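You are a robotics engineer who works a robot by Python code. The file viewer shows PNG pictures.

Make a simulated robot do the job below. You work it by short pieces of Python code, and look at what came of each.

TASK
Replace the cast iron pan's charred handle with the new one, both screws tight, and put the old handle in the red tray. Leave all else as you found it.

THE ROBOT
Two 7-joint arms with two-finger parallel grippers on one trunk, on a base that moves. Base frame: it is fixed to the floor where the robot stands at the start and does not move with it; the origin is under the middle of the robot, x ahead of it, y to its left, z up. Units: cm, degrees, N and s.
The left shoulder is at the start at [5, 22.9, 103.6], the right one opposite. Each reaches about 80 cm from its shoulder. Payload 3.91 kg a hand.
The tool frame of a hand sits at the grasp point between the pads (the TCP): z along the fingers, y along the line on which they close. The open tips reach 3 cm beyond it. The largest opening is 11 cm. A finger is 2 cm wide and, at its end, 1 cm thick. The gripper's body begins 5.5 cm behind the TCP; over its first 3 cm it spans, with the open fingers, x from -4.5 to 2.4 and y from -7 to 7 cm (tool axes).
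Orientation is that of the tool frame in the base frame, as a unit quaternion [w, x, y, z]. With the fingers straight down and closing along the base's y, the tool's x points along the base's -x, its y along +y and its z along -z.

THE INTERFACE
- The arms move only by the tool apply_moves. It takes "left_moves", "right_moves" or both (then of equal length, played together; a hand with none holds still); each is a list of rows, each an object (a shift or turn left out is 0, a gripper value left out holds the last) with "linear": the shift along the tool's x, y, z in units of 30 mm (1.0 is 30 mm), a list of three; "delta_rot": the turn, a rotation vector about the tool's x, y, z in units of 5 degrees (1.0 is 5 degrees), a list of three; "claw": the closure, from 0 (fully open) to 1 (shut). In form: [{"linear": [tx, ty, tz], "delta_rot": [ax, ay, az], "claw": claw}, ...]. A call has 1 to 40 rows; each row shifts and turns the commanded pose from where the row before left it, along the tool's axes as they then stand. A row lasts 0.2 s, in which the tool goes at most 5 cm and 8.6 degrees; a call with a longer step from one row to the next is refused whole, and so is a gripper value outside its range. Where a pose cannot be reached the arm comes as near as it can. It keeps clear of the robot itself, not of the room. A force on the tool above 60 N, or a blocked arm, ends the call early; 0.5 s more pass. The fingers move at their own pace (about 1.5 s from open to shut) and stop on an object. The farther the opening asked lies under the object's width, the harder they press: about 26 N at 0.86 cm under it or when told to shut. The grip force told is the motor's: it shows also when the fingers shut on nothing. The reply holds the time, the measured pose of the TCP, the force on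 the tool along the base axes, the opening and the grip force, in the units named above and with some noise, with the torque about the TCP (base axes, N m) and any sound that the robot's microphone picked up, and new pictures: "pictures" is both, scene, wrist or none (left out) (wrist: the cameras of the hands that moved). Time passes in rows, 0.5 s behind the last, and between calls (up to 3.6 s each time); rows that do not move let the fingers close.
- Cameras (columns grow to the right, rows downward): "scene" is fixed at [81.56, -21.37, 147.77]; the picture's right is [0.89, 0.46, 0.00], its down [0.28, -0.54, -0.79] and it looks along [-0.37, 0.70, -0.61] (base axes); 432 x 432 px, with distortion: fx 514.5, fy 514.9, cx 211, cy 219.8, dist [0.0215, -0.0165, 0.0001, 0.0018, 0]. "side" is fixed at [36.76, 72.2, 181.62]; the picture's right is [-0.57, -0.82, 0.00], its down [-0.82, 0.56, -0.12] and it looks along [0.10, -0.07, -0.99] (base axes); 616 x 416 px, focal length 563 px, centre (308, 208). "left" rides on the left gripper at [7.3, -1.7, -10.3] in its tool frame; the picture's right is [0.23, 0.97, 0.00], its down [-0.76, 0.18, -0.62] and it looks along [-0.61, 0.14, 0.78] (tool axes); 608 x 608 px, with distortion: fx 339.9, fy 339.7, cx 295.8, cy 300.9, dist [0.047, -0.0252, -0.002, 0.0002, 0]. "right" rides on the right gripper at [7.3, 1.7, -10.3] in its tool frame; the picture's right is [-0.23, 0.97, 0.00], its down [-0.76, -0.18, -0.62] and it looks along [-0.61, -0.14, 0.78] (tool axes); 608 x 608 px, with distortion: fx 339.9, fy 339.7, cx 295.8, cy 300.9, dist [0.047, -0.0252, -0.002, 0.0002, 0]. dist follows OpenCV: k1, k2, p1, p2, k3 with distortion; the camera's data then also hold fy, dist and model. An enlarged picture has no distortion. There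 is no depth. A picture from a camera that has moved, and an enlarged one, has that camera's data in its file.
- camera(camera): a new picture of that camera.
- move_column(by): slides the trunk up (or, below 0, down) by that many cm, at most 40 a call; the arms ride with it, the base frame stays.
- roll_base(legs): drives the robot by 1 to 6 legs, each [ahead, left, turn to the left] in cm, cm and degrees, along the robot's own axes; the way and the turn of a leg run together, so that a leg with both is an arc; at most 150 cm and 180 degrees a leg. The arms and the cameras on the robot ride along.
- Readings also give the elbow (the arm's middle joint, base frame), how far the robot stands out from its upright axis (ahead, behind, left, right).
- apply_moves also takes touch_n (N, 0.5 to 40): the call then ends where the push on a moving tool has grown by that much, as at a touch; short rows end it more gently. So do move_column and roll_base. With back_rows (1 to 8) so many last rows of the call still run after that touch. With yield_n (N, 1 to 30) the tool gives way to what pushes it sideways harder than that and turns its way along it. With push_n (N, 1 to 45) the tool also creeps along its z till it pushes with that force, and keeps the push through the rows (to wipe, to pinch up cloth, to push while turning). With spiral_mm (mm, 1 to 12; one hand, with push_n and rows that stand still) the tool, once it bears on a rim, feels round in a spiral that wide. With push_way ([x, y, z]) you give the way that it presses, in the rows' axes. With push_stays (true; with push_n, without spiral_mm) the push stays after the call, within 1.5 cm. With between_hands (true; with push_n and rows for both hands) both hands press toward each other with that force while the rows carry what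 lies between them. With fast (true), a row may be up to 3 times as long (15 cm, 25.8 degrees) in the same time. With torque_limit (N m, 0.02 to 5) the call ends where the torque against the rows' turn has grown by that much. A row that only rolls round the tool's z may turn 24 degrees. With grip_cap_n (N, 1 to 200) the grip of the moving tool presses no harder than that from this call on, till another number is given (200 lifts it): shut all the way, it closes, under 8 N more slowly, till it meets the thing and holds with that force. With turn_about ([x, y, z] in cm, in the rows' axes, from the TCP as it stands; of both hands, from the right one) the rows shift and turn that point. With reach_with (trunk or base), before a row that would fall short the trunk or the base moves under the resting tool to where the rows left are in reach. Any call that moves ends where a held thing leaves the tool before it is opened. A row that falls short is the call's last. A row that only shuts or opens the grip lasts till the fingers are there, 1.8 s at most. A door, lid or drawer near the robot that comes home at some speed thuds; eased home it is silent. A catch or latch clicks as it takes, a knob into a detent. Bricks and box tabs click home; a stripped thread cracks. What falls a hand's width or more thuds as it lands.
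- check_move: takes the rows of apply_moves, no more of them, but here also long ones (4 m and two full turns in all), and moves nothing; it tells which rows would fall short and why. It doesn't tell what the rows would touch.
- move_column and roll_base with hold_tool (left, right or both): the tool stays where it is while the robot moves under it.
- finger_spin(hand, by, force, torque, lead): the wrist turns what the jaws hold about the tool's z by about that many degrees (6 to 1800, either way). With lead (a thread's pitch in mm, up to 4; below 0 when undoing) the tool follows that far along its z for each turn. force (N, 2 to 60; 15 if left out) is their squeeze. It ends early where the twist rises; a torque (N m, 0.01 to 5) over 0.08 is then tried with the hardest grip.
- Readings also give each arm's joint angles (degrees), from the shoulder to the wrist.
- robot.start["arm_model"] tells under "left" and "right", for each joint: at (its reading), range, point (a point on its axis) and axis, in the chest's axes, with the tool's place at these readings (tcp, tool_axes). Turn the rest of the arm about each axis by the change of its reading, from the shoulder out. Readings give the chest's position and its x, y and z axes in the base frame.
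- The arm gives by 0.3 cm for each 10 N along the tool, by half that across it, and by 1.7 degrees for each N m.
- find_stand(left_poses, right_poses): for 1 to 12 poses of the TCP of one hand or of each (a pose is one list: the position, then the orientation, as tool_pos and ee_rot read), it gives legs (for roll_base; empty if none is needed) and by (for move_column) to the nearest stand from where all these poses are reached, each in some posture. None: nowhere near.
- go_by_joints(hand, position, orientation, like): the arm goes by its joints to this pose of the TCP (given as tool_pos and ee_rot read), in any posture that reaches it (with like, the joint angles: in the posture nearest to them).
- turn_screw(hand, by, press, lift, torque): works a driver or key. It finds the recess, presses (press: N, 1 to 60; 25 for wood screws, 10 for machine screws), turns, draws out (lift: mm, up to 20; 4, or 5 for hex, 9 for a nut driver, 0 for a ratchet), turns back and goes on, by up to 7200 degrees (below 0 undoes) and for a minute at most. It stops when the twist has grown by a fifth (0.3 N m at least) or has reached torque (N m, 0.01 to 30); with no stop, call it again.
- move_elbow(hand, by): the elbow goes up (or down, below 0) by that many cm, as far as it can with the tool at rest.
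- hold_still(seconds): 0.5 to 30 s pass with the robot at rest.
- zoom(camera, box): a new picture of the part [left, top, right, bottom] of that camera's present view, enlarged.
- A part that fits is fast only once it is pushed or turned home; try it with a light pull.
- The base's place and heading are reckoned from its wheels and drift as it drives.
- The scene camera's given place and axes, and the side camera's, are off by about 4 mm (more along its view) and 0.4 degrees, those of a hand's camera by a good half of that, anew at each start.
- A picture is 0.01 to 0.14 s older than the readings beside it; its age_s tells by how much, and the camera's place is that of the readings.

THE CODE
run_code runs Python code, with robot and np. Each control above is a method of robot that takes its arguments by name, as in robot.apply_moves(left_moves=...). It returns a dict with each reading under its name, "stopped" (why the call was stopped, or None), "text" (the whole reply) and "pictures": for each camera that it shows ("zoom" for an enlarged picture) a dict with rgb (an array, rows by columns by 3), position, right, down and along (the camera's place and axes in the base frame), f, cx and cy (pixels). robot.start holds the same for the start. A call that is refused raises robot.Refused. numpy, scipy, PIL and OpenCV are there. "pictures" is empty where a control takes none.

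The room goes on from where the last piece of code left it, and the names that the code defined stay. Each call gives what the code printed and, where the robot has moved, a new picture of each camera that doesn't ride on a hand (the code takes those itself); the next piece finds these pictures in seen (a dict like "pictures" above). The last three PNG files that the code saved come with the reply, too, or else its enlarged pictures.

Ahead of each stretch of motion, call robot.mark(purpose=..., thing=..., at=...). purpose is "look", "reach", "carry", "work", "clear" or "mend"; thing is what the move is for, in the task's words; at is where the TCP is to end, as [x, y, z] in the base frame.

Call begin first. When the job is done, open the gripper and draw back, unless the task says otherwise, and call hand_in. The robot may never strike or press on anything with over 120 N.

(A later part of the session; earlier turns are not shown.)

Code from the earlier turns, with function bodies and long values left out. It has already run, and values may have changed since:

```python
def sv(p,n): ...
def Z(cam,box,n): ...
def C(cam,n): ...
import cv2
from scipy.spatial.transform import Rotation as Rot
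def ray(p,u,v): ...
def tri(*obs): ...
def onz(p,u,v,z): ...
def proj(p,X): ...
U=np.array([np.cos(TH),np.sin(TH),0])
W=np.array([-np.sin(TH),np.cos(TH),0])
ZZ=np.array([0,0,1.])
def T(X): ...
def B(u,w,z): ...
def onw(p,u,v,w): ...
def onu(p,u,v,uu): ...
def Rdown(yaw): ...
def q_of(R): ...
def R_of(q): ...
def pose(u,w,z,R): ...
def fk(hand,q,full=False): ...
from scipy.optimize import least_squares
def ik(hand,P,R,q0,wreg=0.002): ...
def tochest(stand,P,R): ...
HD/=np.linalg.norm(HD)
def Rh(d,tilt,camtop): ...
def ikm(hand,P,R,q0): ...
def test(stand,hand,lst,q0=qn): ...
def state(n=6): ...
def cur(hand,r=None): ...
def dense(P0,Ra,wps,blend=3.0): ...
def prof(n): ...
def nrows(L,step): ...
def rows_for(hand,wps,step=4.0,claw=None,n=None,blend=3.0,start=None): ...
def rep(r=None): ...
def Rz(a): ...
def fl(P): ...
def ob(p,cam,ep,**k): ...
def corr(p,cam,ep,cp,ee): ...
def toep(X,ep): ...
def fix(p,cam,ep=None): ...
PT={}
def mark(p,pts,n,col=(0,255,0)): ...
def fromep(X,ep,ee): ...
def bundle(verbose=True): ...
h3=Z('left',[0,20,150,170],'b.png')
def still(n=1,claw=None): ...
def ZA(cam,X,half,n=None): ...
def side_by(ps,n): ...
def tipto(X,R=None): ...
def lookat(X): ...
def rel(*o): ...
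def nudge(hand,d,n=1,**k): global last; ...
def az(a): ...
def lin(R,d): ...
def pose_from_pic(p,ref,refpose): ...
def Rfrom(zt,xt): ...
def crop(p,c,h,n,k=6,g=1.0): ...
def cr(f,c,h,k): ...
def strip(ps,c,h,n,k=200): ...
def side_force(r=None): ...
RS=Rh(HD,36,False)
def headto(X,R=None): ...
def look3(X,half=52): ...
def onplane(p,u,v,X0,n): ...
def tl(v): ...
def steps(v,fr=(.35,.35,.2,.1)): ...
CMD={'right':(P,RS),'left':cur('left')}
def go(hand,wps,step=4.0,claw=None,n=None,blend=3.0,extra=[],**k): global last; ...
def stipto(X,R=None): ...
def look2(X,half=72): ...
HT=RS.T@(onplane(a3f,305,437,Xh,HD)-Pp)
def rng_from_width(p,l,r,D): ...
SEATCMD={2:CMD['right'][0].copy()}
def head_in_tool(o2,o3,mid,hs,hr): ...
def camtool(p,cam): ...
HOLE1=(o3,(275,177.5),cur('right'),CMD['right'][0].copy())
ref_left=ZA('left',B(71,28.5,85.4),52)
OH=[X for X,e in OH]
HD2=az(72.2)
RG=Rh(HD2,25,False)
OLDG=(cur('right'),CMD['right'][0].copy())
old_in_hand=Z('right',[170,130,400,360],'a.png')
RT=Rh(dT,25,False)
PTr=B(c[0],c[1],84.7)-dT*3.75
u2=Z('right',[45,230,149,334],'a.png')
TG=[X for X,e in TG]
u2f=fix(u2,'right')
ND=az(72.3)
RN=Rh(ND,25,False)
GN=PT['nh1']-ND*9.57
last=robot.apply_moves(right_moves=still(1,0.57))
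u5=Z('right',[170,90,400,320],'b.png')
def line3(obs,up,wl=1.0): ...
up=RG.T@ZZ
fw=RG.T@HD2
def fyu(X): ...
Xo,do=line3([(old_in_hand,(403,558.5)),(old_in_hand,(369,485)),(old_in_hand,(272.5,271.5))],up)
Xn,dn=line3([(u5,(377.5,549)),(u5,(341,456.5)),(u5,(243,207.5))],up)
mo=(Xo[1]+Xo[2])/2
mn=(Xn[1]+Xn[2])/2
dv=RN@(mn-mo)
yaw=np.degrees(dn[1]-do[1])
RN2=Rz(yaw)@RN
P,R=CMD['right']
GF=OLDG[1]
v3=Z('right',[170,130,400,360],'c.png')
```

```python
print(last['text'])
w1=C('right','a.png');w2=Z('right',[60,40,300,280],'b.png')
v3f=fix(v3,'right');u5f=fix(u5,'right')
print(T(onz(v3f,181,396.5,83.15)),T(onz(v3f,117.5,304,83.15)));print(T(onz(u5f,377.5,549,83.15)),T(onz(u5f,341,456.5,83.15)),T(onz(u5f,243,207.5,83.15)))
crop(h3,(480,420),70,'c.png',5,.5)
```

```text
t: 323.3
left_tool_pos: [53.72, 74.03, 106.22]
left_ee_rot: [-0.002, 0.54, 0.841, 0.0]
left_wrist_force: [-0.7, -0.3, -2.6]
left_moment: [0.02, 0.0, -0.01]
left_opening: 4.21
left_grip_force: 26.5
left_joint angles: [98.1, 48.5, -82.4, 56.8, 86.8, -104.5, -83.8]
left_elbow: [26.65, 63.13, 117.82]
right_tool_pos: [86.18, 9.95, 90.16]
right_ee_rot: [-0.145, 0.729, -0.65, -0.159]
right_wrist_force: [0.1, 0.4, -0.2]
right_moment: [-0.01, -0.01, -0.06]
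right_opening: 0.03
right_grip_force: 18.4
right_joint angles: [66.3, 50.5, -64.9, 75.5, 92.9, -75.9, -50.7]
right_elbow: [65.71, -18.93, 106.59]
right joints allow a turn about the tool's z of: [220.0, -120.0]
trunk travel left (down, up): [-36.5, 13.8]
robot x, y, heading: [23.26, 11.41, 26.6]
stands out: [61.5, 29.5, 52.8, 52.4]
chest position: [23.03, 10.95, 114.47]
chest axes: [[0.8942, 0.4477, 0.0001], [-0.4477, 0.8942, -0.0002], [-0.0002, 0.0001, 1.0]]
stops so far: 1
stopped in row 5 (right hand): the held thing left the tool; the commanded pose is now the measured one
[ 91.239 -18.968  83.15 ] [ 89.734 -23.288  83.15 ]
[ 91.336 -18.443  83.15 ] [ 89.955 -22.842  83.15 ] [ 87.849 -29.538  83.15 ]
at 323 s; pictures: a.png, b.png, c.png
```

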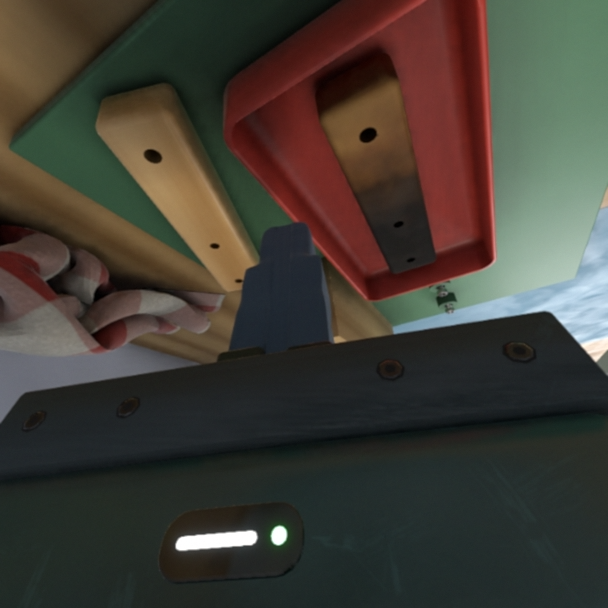

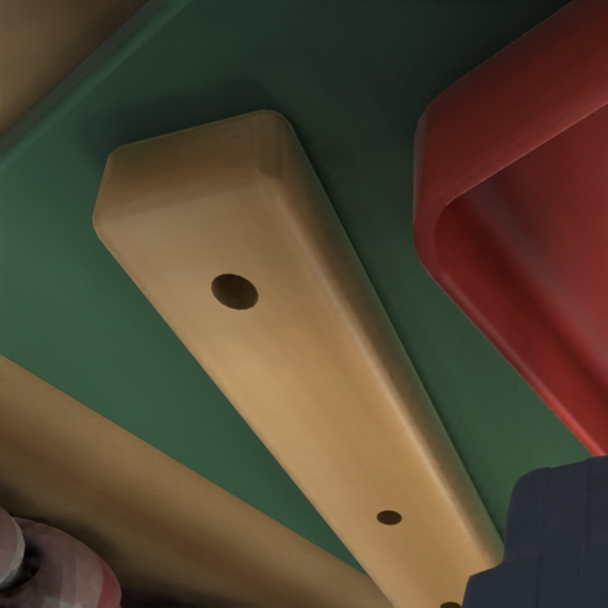

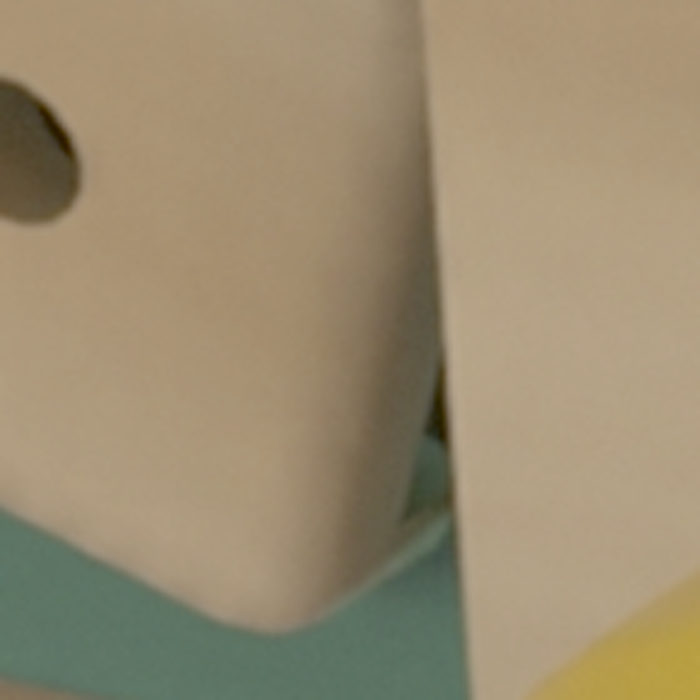

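```python
P,R=cur('right');upc=R.T@ZZ
Xn,dn=line3([(v3,(181,396.5)),(v3,(117.5,304)),(w2,(234.5,291.5))],upc)
Xw=[P+R@x for x in Xn];dw=R@dn;print([T(x) for x in Xw],np.degrees(np.arctan2(dw@W,dw@U)))
aN=np.degrees(np.arctan2(dw@W,dw@U))-0.44;ND=az(aN);RN2=Rh(ND,25,False)
G=(Xw[1]+Xw[2])/2-RN2@mo+ND*1.5;print(T(G));G[2]=max(G[2],84.1)
CMD['right']=(P,R)
robot.mark(purpose='mend',thing='new handle',at=fl(G))
go('right',[(G+ZZ*4.8,RN2),(G+ZZ*2.9,RN2)],step=2.0,blend=1.5,claw=0.57,extra=still(2))
u5=Z('right',[170,60,410,300],'b.png')
```

```text
res [-0.   0.   0.1 -0.  -0.   0.  -0.   0. ]
[array([ 91.163, -18.956,  83.06 ]), array([ 89.635, -23.295,  83.058]), array([ 87.309, -29.897,  83.056])] 70.59702362456508
[ 88.375 -26.684  84.022]
right at [ 88.563 -26.634  86.95 ] off [ 0.188  0.049 -0.05 ] rot off [0.072 0.163 0.327] F [ 0.776 -0.467  0.4  ] M [ 0.006 -0.036  0.01 ] open 4.74 0.1 stop None [] 324.9
at 325 s; pictures: scene, side, b.png
```

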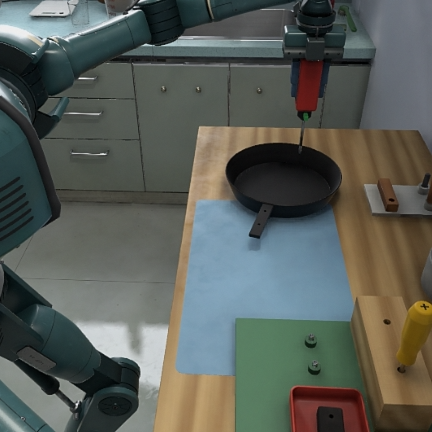

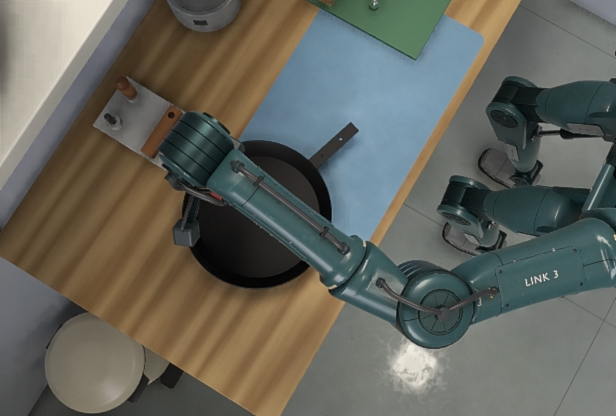

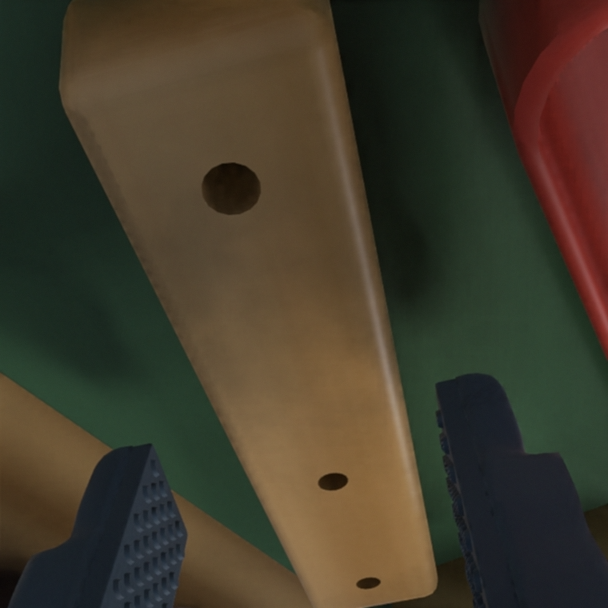

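```python
Xn,dn=line3([(u5,(368.5,583)),(u5,(333,481.5)),(u5,(231,188.5))],up);print([fyu(x) for x in Xn],np.degrees(fyu(dn)))
mn=(Xn[1]+Xn[2])/2;dv=RN2@(mn-mo)+ND*1.5+ZZ*0.18;yaw=np.degrees(dn[1]-do[1]);print(T(dv),yaw)
assert np.linalg.norm(dv[:2])<0.7 and -3.4<dv[2]<-2.3 and abs(yaw)<3
P,R=CMD['right'];RN2=Rz(yaw)@RN2
go('right',[(P+np.r_[dv[:2],-0.8],RN2),(P+dv,RN2)],step=0.9,blend=0.5,extra=still(1,1.0)+still(1))
g_a=Z('right',[150,100,410,360],'a.png')
P,R=CMD['right'];robot.mark(purpose='carry',thing="new handle to the pan's tang",at=fl(GF+HD2*1.5))
go('right',[(P+ZZ*1.5,RN2)],step=0.45)
g_b=Z('right',[150,100,410,360],'b.png')
```

```text
res [-0.   0.   0.1 -0.1 -0.   0.  -0.  -0.1]
[array([ 8.207,  0.128, -3.845]), array([ 3.607,  0.116, -3.841]), array([-3.393,  0.097, -3.835])] [57.296  0.155 -0.05 ]
[-0.161  0.049 -2.694] -0.2878749039287059
right at [ 88.263 -26.497  84.32 ] off [0.049 0.139 0.014] rot off [0.032 0.227 0.049] F [-0.538  0.027  1.2  ] M [-0.014  0.017  0.02 ] open 3.37 25.8 stop None [] 326.9
right at [ 88.424 -26.482  85.93 ] off [0.209 0.153 0.124] rot off [0.032 0.227 0.049] F [ 0.698  0.56  -0.2  ] M [-0.031 -0.019  0.01 ] open 3.37 26.6 stop None [] 328.4
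at 328 s; pictures: scene, side, a.png, b.png
```

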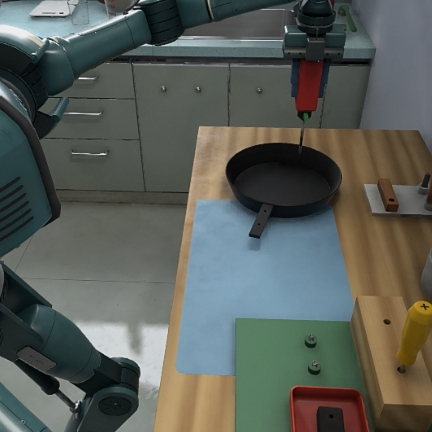

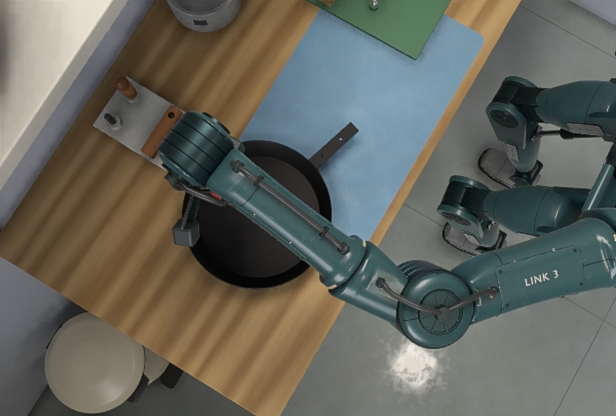

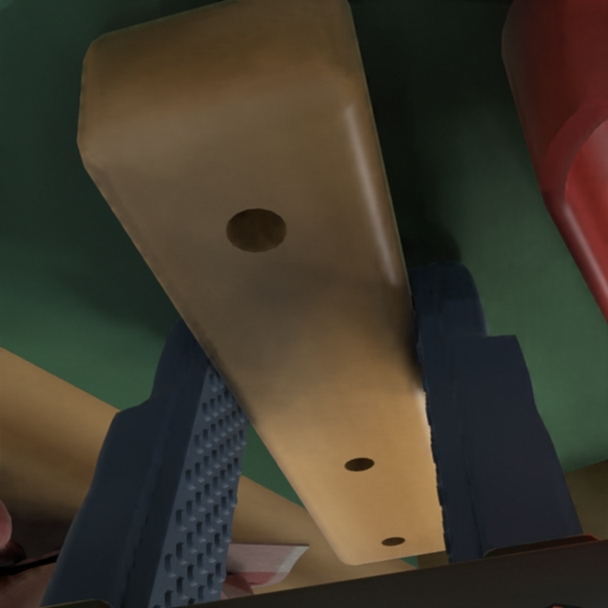

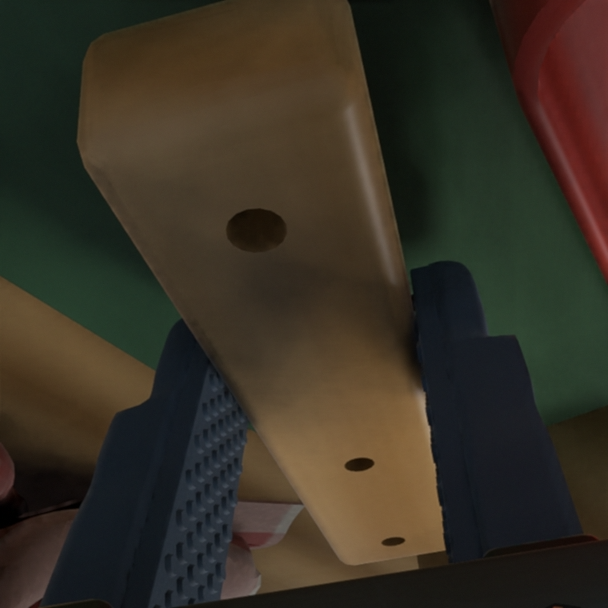

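```python
Xn,dn=line3([(g_b,(393.5,541.5)),(g_b,(359.5,464.5)),(g_b,(256.5,230))],up);print([fyu(x) for x in Xn],np.degrees(fyu(dn)))
HD3=az(72.55);RF=Rh(az(72.55-np.degrees(dn[1])+0.2),25,False)
GF2=OLDG[1]+RG@((Xo[0]+Xo[1])/2)-RF@((Xn[0]+Xn[1])/2);print(T(GF2))
P,R=CMD['right']
go('right',[(P+ZZ*3.6-ND*0.5,RN2),(B(74,-24,90),RN2),(GF2-HD3*2.5+ZZ*3.5,RF),(GF2-HD3*0.6+ZZ*1.9,RF)],step=2.4,blend=2.5,extra=still(2))
v2=ZA('side',B(70.5,26,85.4),45,'b.png');v1=ZA('left',B(71,28.5,85.4),52,'a.png');v3=Z('right',[150,100,410,360],'c.png')
```

```text
res [-0.   0.   0.1 -0.1 -0.   0.   0.  -0. ]
[array([ 8.228, -0.027, -1.105]), array([ 3.628, -0.05 , -1.102]), array([-3.372, -0.084, -1.098])] [57.295  0.28  -0.038]
[69.65  22.884 86.71 ]
right at [69.517 22.368 88.66 ] off [0.047 0.056 0.05 ] rot off [-0.071  0.144 -0.168] F [ 0.105 -0.489  0.2  ] M [-0.005  0.013  0.   ] open 3.37 25.6 stop None [] 335.0
at 335 s; pictures: scene, side, b.png, a.png, c.png
```

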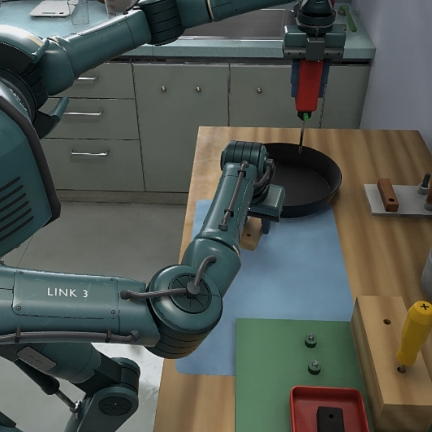

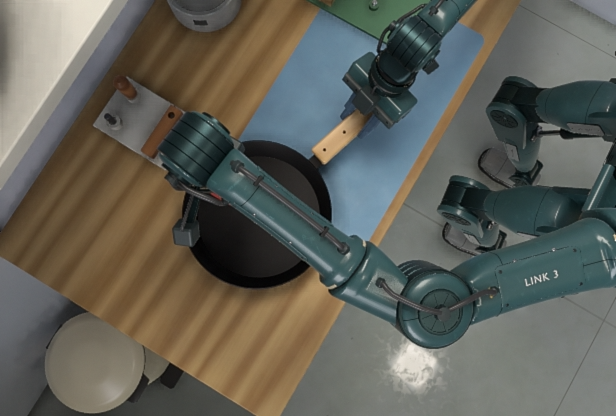

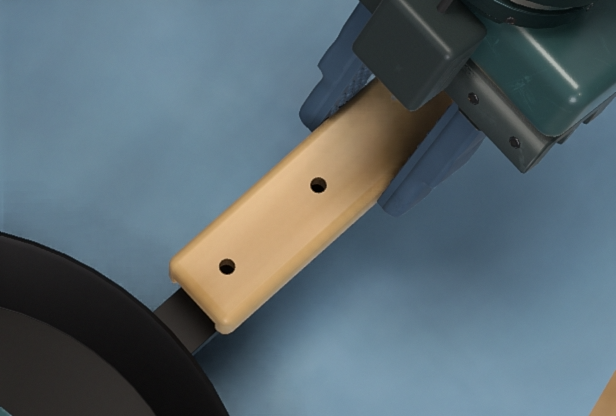

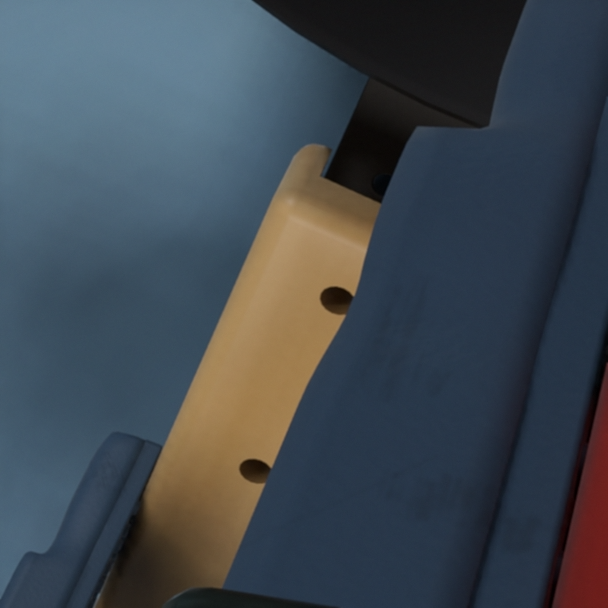

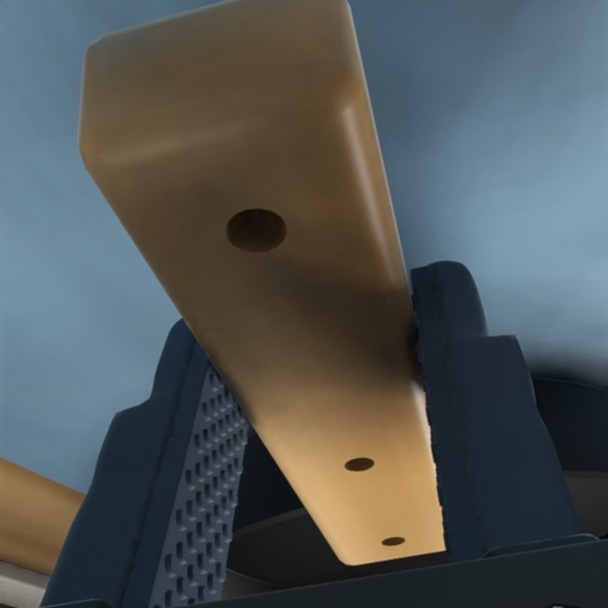

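```python
LAT=np.cross(ZZ,HD3)
def holes_off(p,a,b,z):
    f=fix(p,'side');o=[onz(f,*a,z)-TG[0],onz(f,*b,z)-TG[1]];o=np.array([[x@HD3,x@LAT] for x in o]);print('along, across:',o.tolist());return o
o=holes_off(v2,(227,266.5),(318.5,185),85.33+1.98)
P,R=CMD['right'];P1=P-LAT*o[:,1].mean()
assert abs(o[:,1].mean())<0.4
go('right',[(P1-ZZ*0.4,RF),(P1-ZZ*1.85,RF)],step=0.35,blend=0.2,touch_n=4)
v2=ZA('side',B(70.5,26,85.4),35,'b.png');v1=ZA('left',B(71,28.5,85.4),52,'a.png')
```

```text
along, across: [[-0.5730579601112431, -0.031847885544641324], [-0.5788831691735372, -0.013677591859509751]]
right at [69.512 22.381 86.86 ] off [0.064 0.063 0.1  ] rot off [-0.071  0.144 -0.168] F [ 1.675  0.77  -1.2  ] M [-0.013 -0.027  0.01 ] open 3.37 25.8 stop None [] 336.8
at 337 s; pictures: scene, side, b.png, a.png
```

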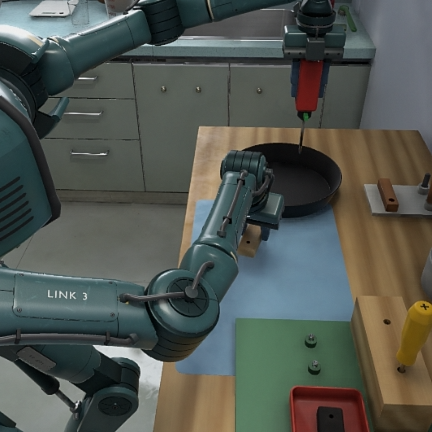

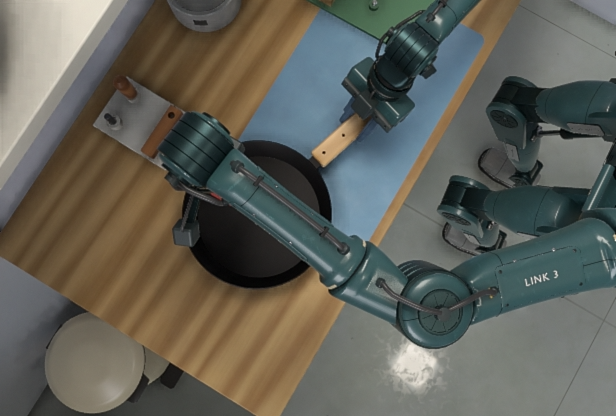

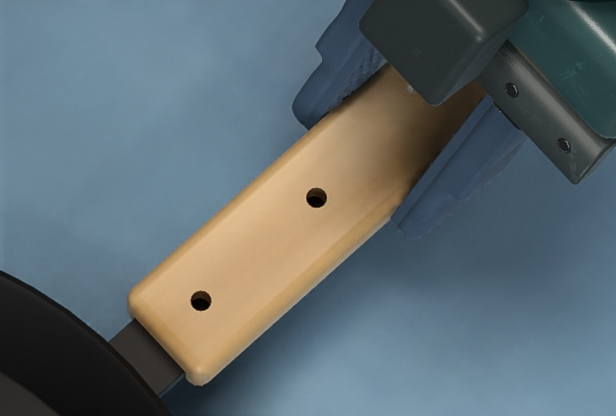

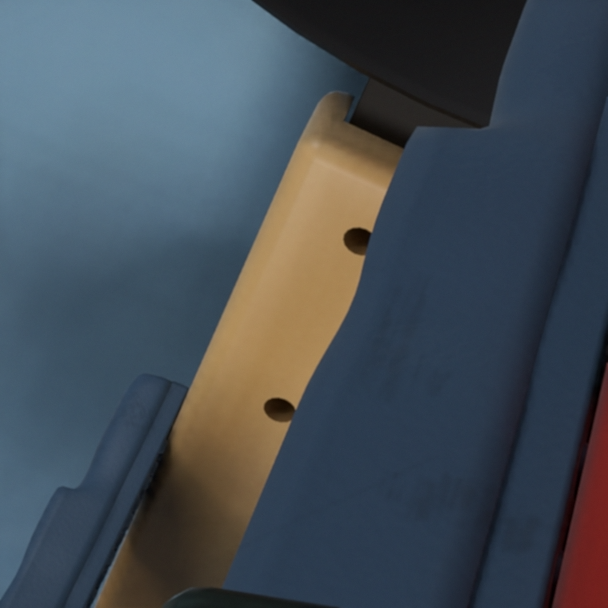

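```python
o=holes_off(v2,(201,300.5),(316.5,197.5),85.33+0.18)
P,R=CMD['right'];P1=P-HD3*o[:,0].mean()-LAT*0.04
robot.mark(purpose='work',thing='new handle',at=fl(P1-ZZ*.2))
go('right',[(P1-ZZ*0.04,RF),(P1-ZZ*0.25,RF)],step=0.2,blend=0.05,touch_n=4)
v2=ZA('side',B(70.5,26,85.4),35,'b.png');v1=ZA('left',B(71,28.5,85.4),52,'a.png')
```

```text
along, across: [[-0.48716487075024334, 0.027898346913295], [-0.48307533561631355, 0.04458934688504294]]
right at [69.624 22.792 86.53 ] off [-0.008  0.023  0.02 ] rot off [-0.071  0.144 -0.168] F [-0.084 -0.182 -0.3  ] M [ 0.017  0.014 -0.01 ] open 3.37 26.0 stop None [] 338.4
at 338 s; pictures: scene, side, b.png, a.png
```

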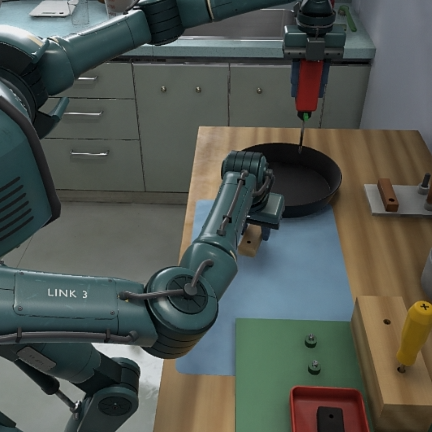

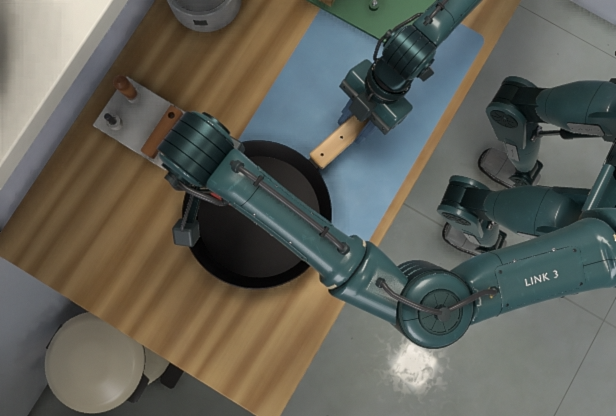

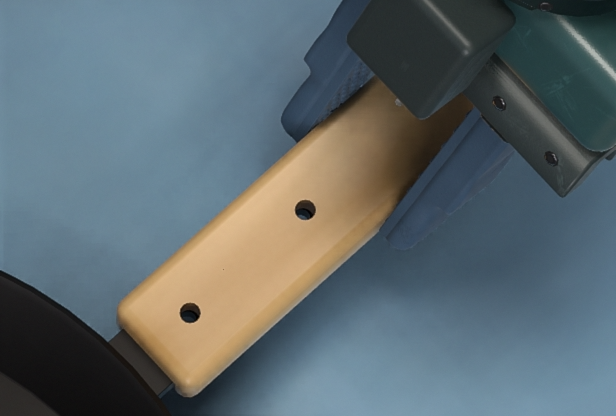

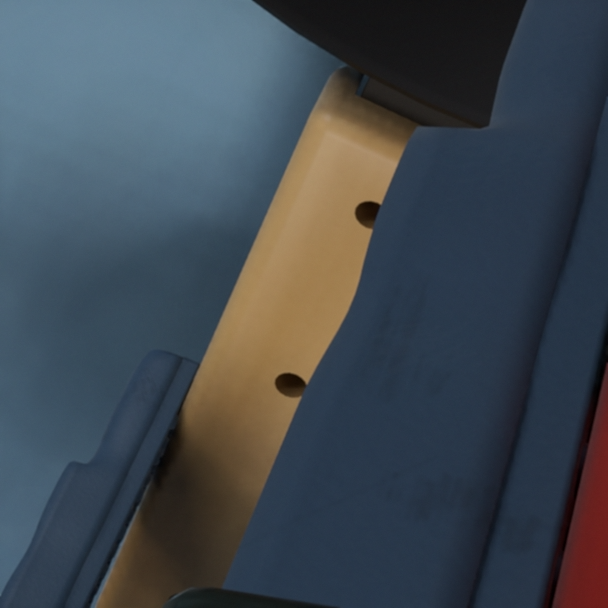

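```python
def dark_center(p,c,h=22,frac=0.72):
    im=np.asarray(p['rgb']).astype(float).sum(2);x0,y0=int(c[0]-h),int(c[1]-h);s=im[y0:y0+2*h,x0:x0+2*h]
    m=(s<np.median(s)*frac).astype('uint8');cs,_=cv2.findContours(m,cv2.RETR_EXTERNAL,cv2.CHAIN_APPROX_NONE);e=cv2.fitEllipse(max(cs,key=cv2.contourArea));return (e[0][0]+x0,e[0][1]+y0)
a,b=dark_center(v2,(190,312.5)),dark_center(v2,(305,210));print(a,b)
o=holes_off(v2,a,b,85.33)
print('old',[[float((x-t)@HD3),float((x-t)@LAT)] for x,t in zip(OH[:2],TG[:2])])
side_by([ref_left,v1],'a.png');crop(v2,(305,210),25,'b.png',10,.6)
```

```text
(189.6369514465332, 312.48999404907227) (304.86302375793457, 209.52520561218262)
along, across: [[-0.027826144813719794, 0.04151234542158468], [-0.021658071274259866, 0.053707159851325924]]
old [[0.0044938459919257575, -0.06025457689610482], [0.009364243148459194, -0.013541834251400025]]
at 338 s; pictures: a.png, b.png
```

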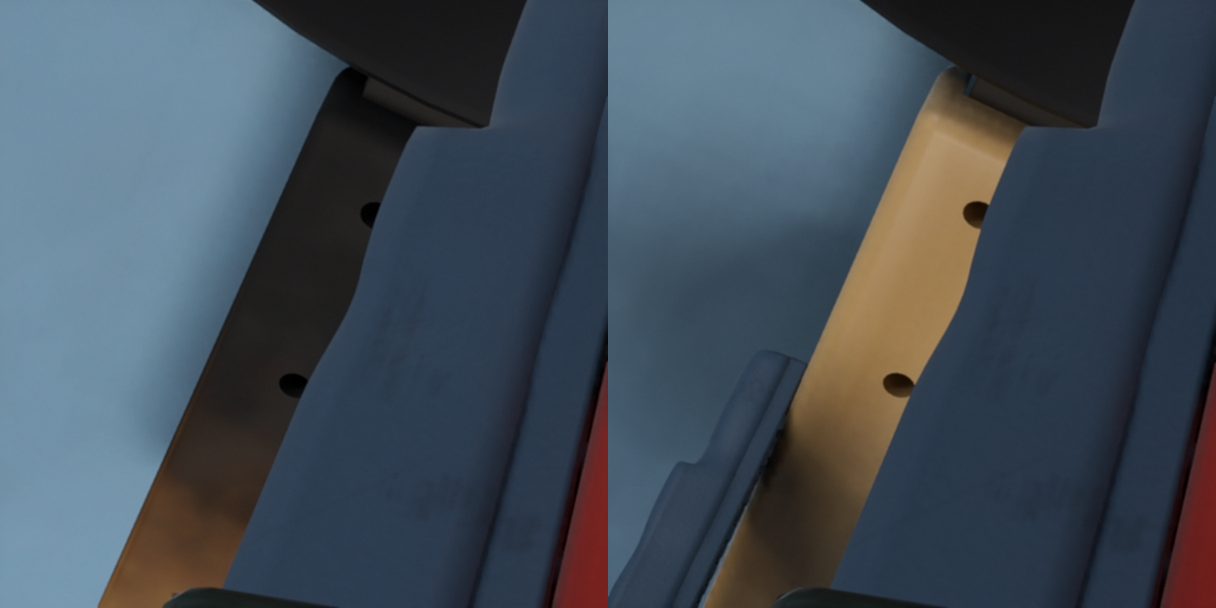

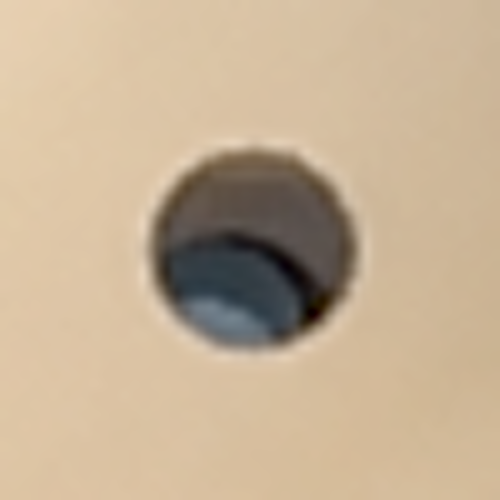

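```python
P,R=CMD['right'];robot.mark(purpose='clear',thing='new handle',at=fl(P+ZZ*4))
go('right',[(P-LAT*0.04+HD3*0.02-ZZ*0.02,RF)],n=1,extra=still(1,0.56))
P,R=CMD['right'];Q1=SEATCMD[1]-HD*0.15-ZZ*0.02
robot.mark(purpose='reach',thing='inner screw in its seat',at=fl(Q1))
wp=[(P+ZZ*4.5,RF),(Q1+ZZ*4,RS),(Q1+ZZ*1.2,RS)]
rows=rows_for('right',wp,step=3.0,blend=1.5,start=CMD['right'])
for r in rows[4:]: r['claw']=0.8
rows+=rows_for('right',[(Q1,RS)],n=4,start=wp[-1])+still(1)
last=robot.apply_moves(right_moves=rows,grip_cap_n=12);CMD['right']=(Q1,RS);rep()
o3=ZA('right',PT['seat1']+ZZ*0.3,72,'a.png');v2=ZA('side',B(70.5,26,85.4),35,'b.png');v4=ZA('scene',B(70.5,26,85.4),36,'c.png')
a,b=dark_center(v2,(190,312.5)),dark_center(v2,(305,210));o=holes_off(v2,a,b,85.33)
```

```text
right at [69.79  22.913 86.66 ] off [0.114 0.137 0.17 ] rot off [0.003 0.069 0.406] F [ 0.236  0.992 -0.6  ] M [-0.022 -0.001  0.02 ] open 4.85 0.0 stop None [] 339.1
left T [ 79.77   44.828 106.2  ] z [-0.002  0.003 -1.   ] x [0.002 1.    0.003] F [ 0.258  0.322 -3.6  ] M [0.01, -0.01, -0.02] open 4.21 26.1 [98.0, 48.6, -82.4, 56.9, 86.8, -104.5, -83.7]
right T [78.146 -0.775 85.42 ] z [ 0.169  0.562 -0.81 ] x [-0.235 -0.775 -0.587] F [-0.042 -0.091  1.   ] M [0.01, 0.03, -0.03] open 2.17 0.0 [58.4, 28.6, -69.3, 86.9, 75.3, -58.6, -22.0]
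chest [ 25.534   0.33  114.53 ] stopped: None
t: 343.1
right joints allow a turn about the tool's z of: [200.0, -150.0]
robot x, y, heading: [23.26, 11.41, 26.6]
stops so far: 1
along, across: [[0.018205726591388718, 0.04380093166845301], [0.027115471495384104, 0.035379961162135015]]
at 343 s; pictures: scene, side, a.png, b.png, c.png
```

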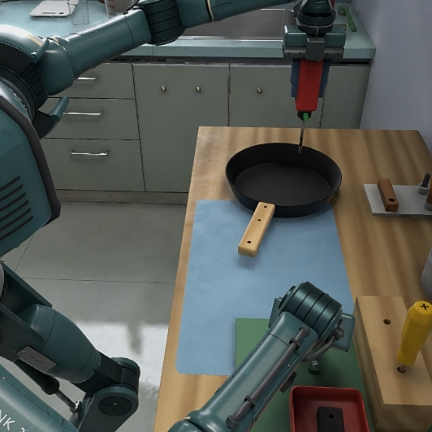

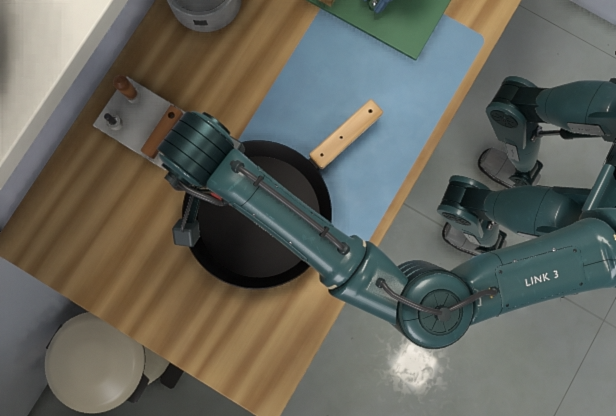

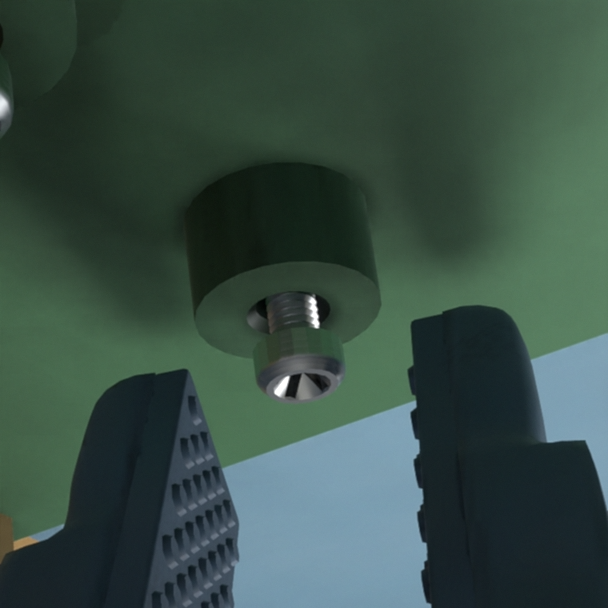

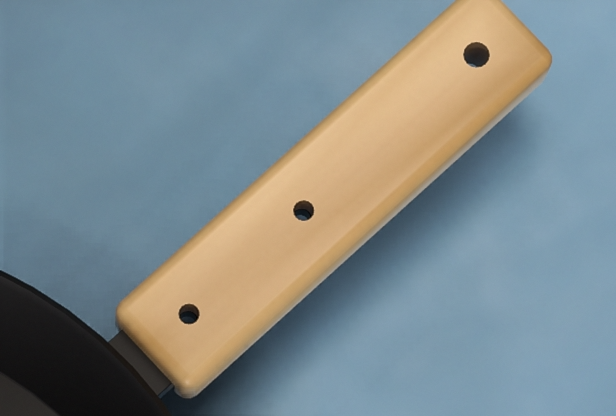

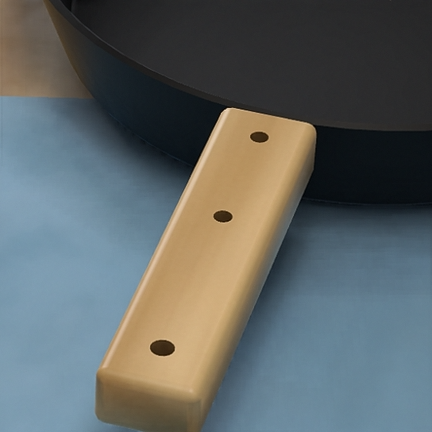

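```python
P,R=CMD['right'];go('right',[(P-ZZ*0.17,RS)],n=1,extra=still(1,1.0))
o3a=ZA('right',PT['seat1']+ZZ*0.3,72,'a.png')
P,R=CMD['right'];robot.mark(purpose='carry',thing='inner screw to the new handle',at=fl(HOLE1[3]-ZZ*2))
go('right',[(P+ZZ*1.9,RS)],step=0.55)
o3=ZA('right',PT['seat1']+ZZ*1.2,72,'c.png');o2=ZA('side',PT['seat1']+ZZ*1.2,35,'b.png')
```

```text
right at [77.888 -0.69  85.25 ] off [-0.072 -0.032  0.011] rot off [-0.045  0.108  0.043] F [0.035 0.314 0.6  ] M [-0.014  0.017  0.02 ] open 0.84 14.3 stop None [] 344.2
right at [78.069 -0.608 87.22 ] off [0.108 0.05  0.081] rot off [-0.045  0.108  0.043] F [ 0.14  -0.174 -0.4  ] M [0.004 0.009 0.03 ] open 0.83 14.4 stop None [] 345.7
at 346 s; pictures: scene, side, a.png, c.png, b.png
```

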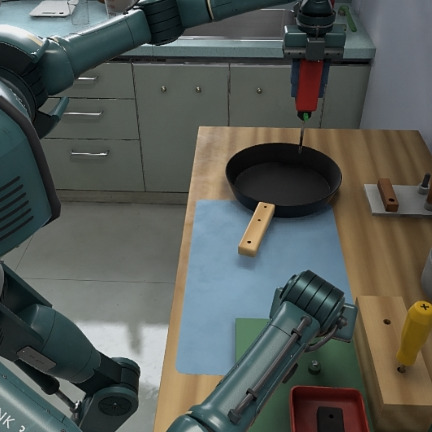

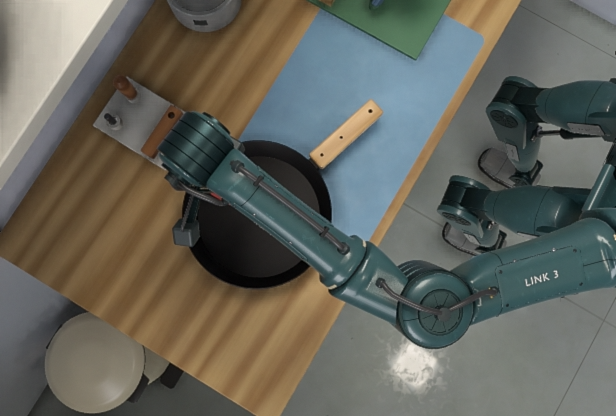

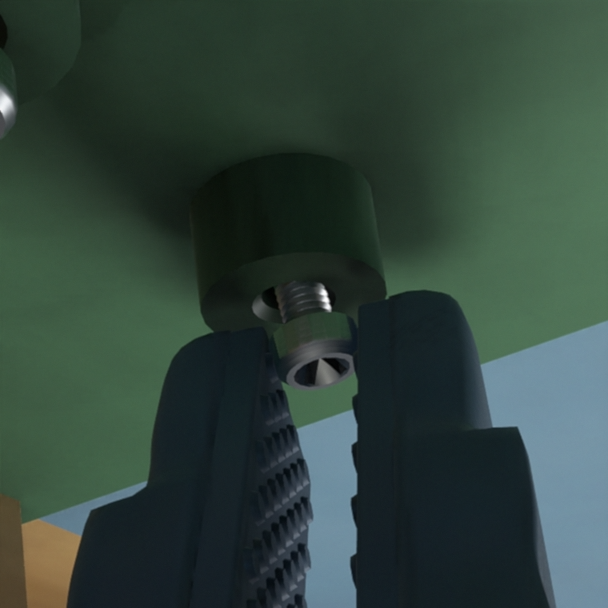

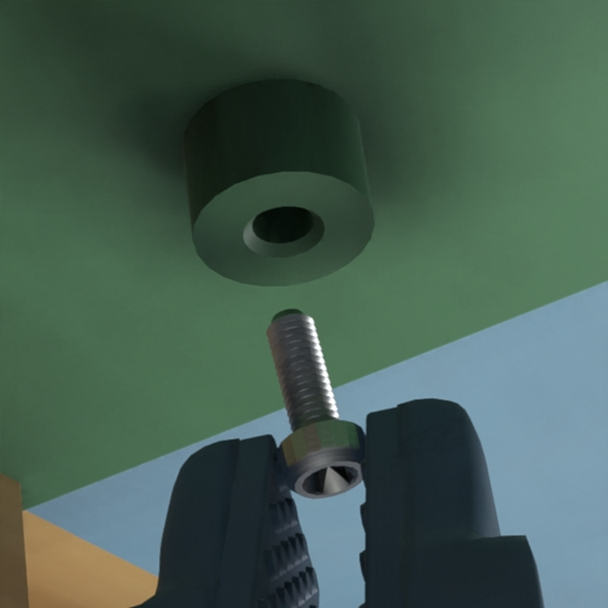

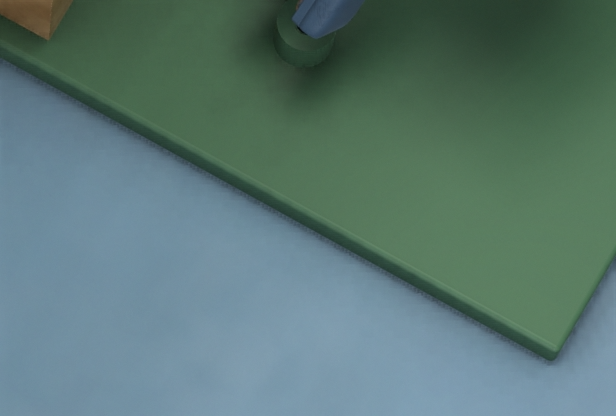

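```python
fwS=RS.T@HD;upS=RS.T@ZZ
def screw_in_tool(p,head,tip,H0):
    ct=camtool(p,'right');h=onplane(ct,*head,H0,fwS);t=onplane(ct,*tip,H0,fwS);return h+[0,0.07,0],t+[0,0.07,0]
def upright(R,h,t):
    a=R@(h-t);a/=np.linalg.norm(a);v=np.cross(a,ZZ);return Rot.from_rotvec(v/np.linalg.norm(v)*np.arcsin(np.linalg.norm(v))).as_matrix()@R
h,t=screw_in_tool(o3,(328,480),(290,319),HT-fwS*0.25);print(h,t,np.linalg.norm(h-t),np.degrees((h-t)[1]/1.9))
RI=upright(Rh(az(67),36,False),h,t)
NH=[tri((fix(v2,'side'),*a_),(fix(v4,'scene'),*b_))[0] for a_,b_ in ((a,(259.5,137)),(b,(223,216.3)))];print([T(x) for x in NH])
offR=B(0.0,0.12,0.05)
Pi=NH[0]+offR-RI@t;P,R=CMD['right']
wp=[(P+ZZ*2.5,RS),(Pi+ZZ*2.8-HD*3,RI),(Pi+ZZ*0.55,RI)]
print(T(Pi),robot.check_move(right_moves=rows_for('right',wp+[(Pi-ZZ,RI)],start=CMD['right']))['text'])
go('right',wp,step=2.6,blend=2.0,extra=still(3));print(last['right_joint angles'])
o1,o2,o3=look3(NH[0]+ZZ*1.0)
```

```text
[0.624 0.026 2.389] [ 1.717 -0.141  3.894] 1.8682209927918936 5.0125127438706425
[array([72.078, 30.511, 85.328]), array([70.703, 26.115, 85.347])]
[71.939 29.713 89.534] every row is in reach
right at [71.908 29.743 90.   ] off [-0.031  0.031 -0.084] rot off [0.028 0.09  0.417] F [-0.349 -0.28   0.3  ] M [ 0.01  -0.027  0.04 ] open 0.83 14.3 stop None [] 349.6
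[67.8, -20.7, -75.1, 51.8, 62.3, -58.0, 4.3]
at 350 s; pictures: scene, side, a.png, b.png, c.png
```

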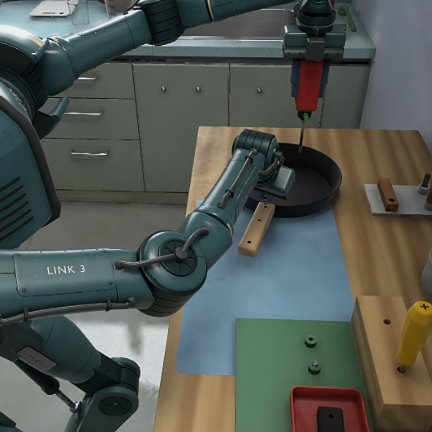

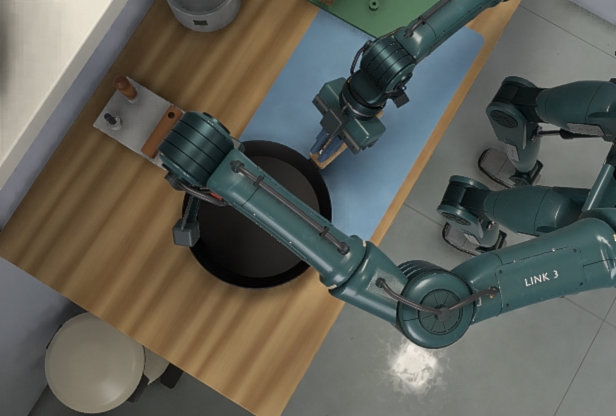

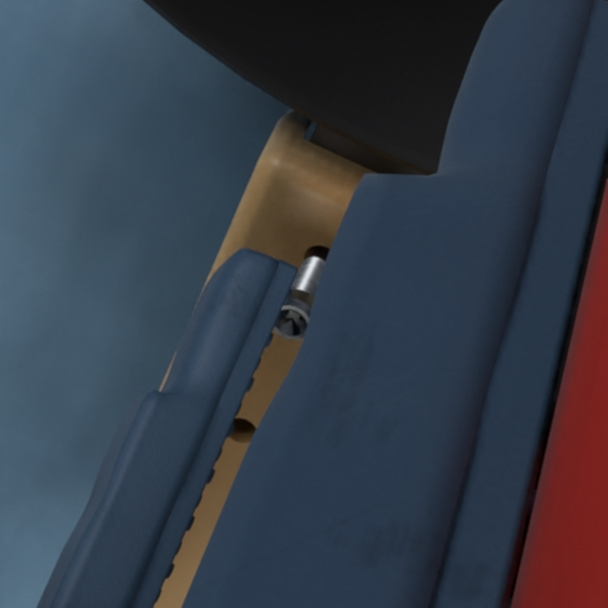

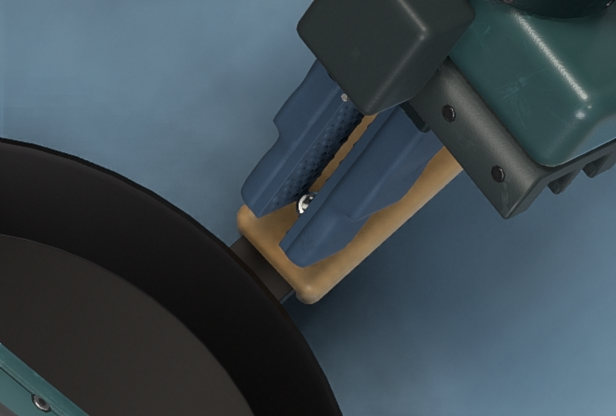

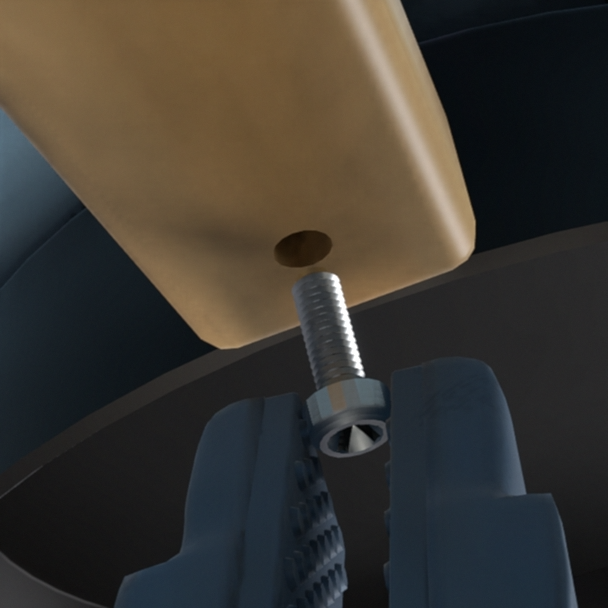

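```python
crop(o1,(308,285),55,'d.png',6,.7)
d=rel((o1,'left',(315.5,263),(320,258)),(o3,'right',(315,278),(303.5,249)))
ax_=rel((o1,'left',(290,324),(315.5,263)),(o3,'right',(353,439),(315,278)))
assert np.linalg.norm(d[:2])<0.25
P,R=CMD['right'];P1=P-np.r_[d[:2],0.1]
robot.mark(purpose='carry',thing='inner screw to the new handle',at=fl(P1-ZZ*1.05))
go('right',[(P1,RI),(P1-ZZ*(d[2]-0.1+0.85),RI)],step=0.25,blend=0.05,touch_n=3)
o1,o2,o3=look3(NH[0]+ZZ*1.0)
```

```text
a [72.174 31.061 85.731] [0.038, 0.038] b [72.181 30.966 85.41 ] [0.034, 0.034] a-b [-0.007  0.094  0.322]
a [72.179 31.041 87.67 ] [0.026, 0.026] b [72.174 31.061 85.731] [0.038, 0.038] a-b [ 0.005 -0.02   1.939]
right at [71.873 29.715 88.99 ] off [-0.073  0.097  0.078] rot off [0.028 0.09  0.417] F [ 0.189 -0.307 -0.6  ] M [0.027 0.01  0.03 ] open 0.83 14.6 stop None [] 351.2
at 351 s; pictures: scene, side, a.png, b.png, c.png
```

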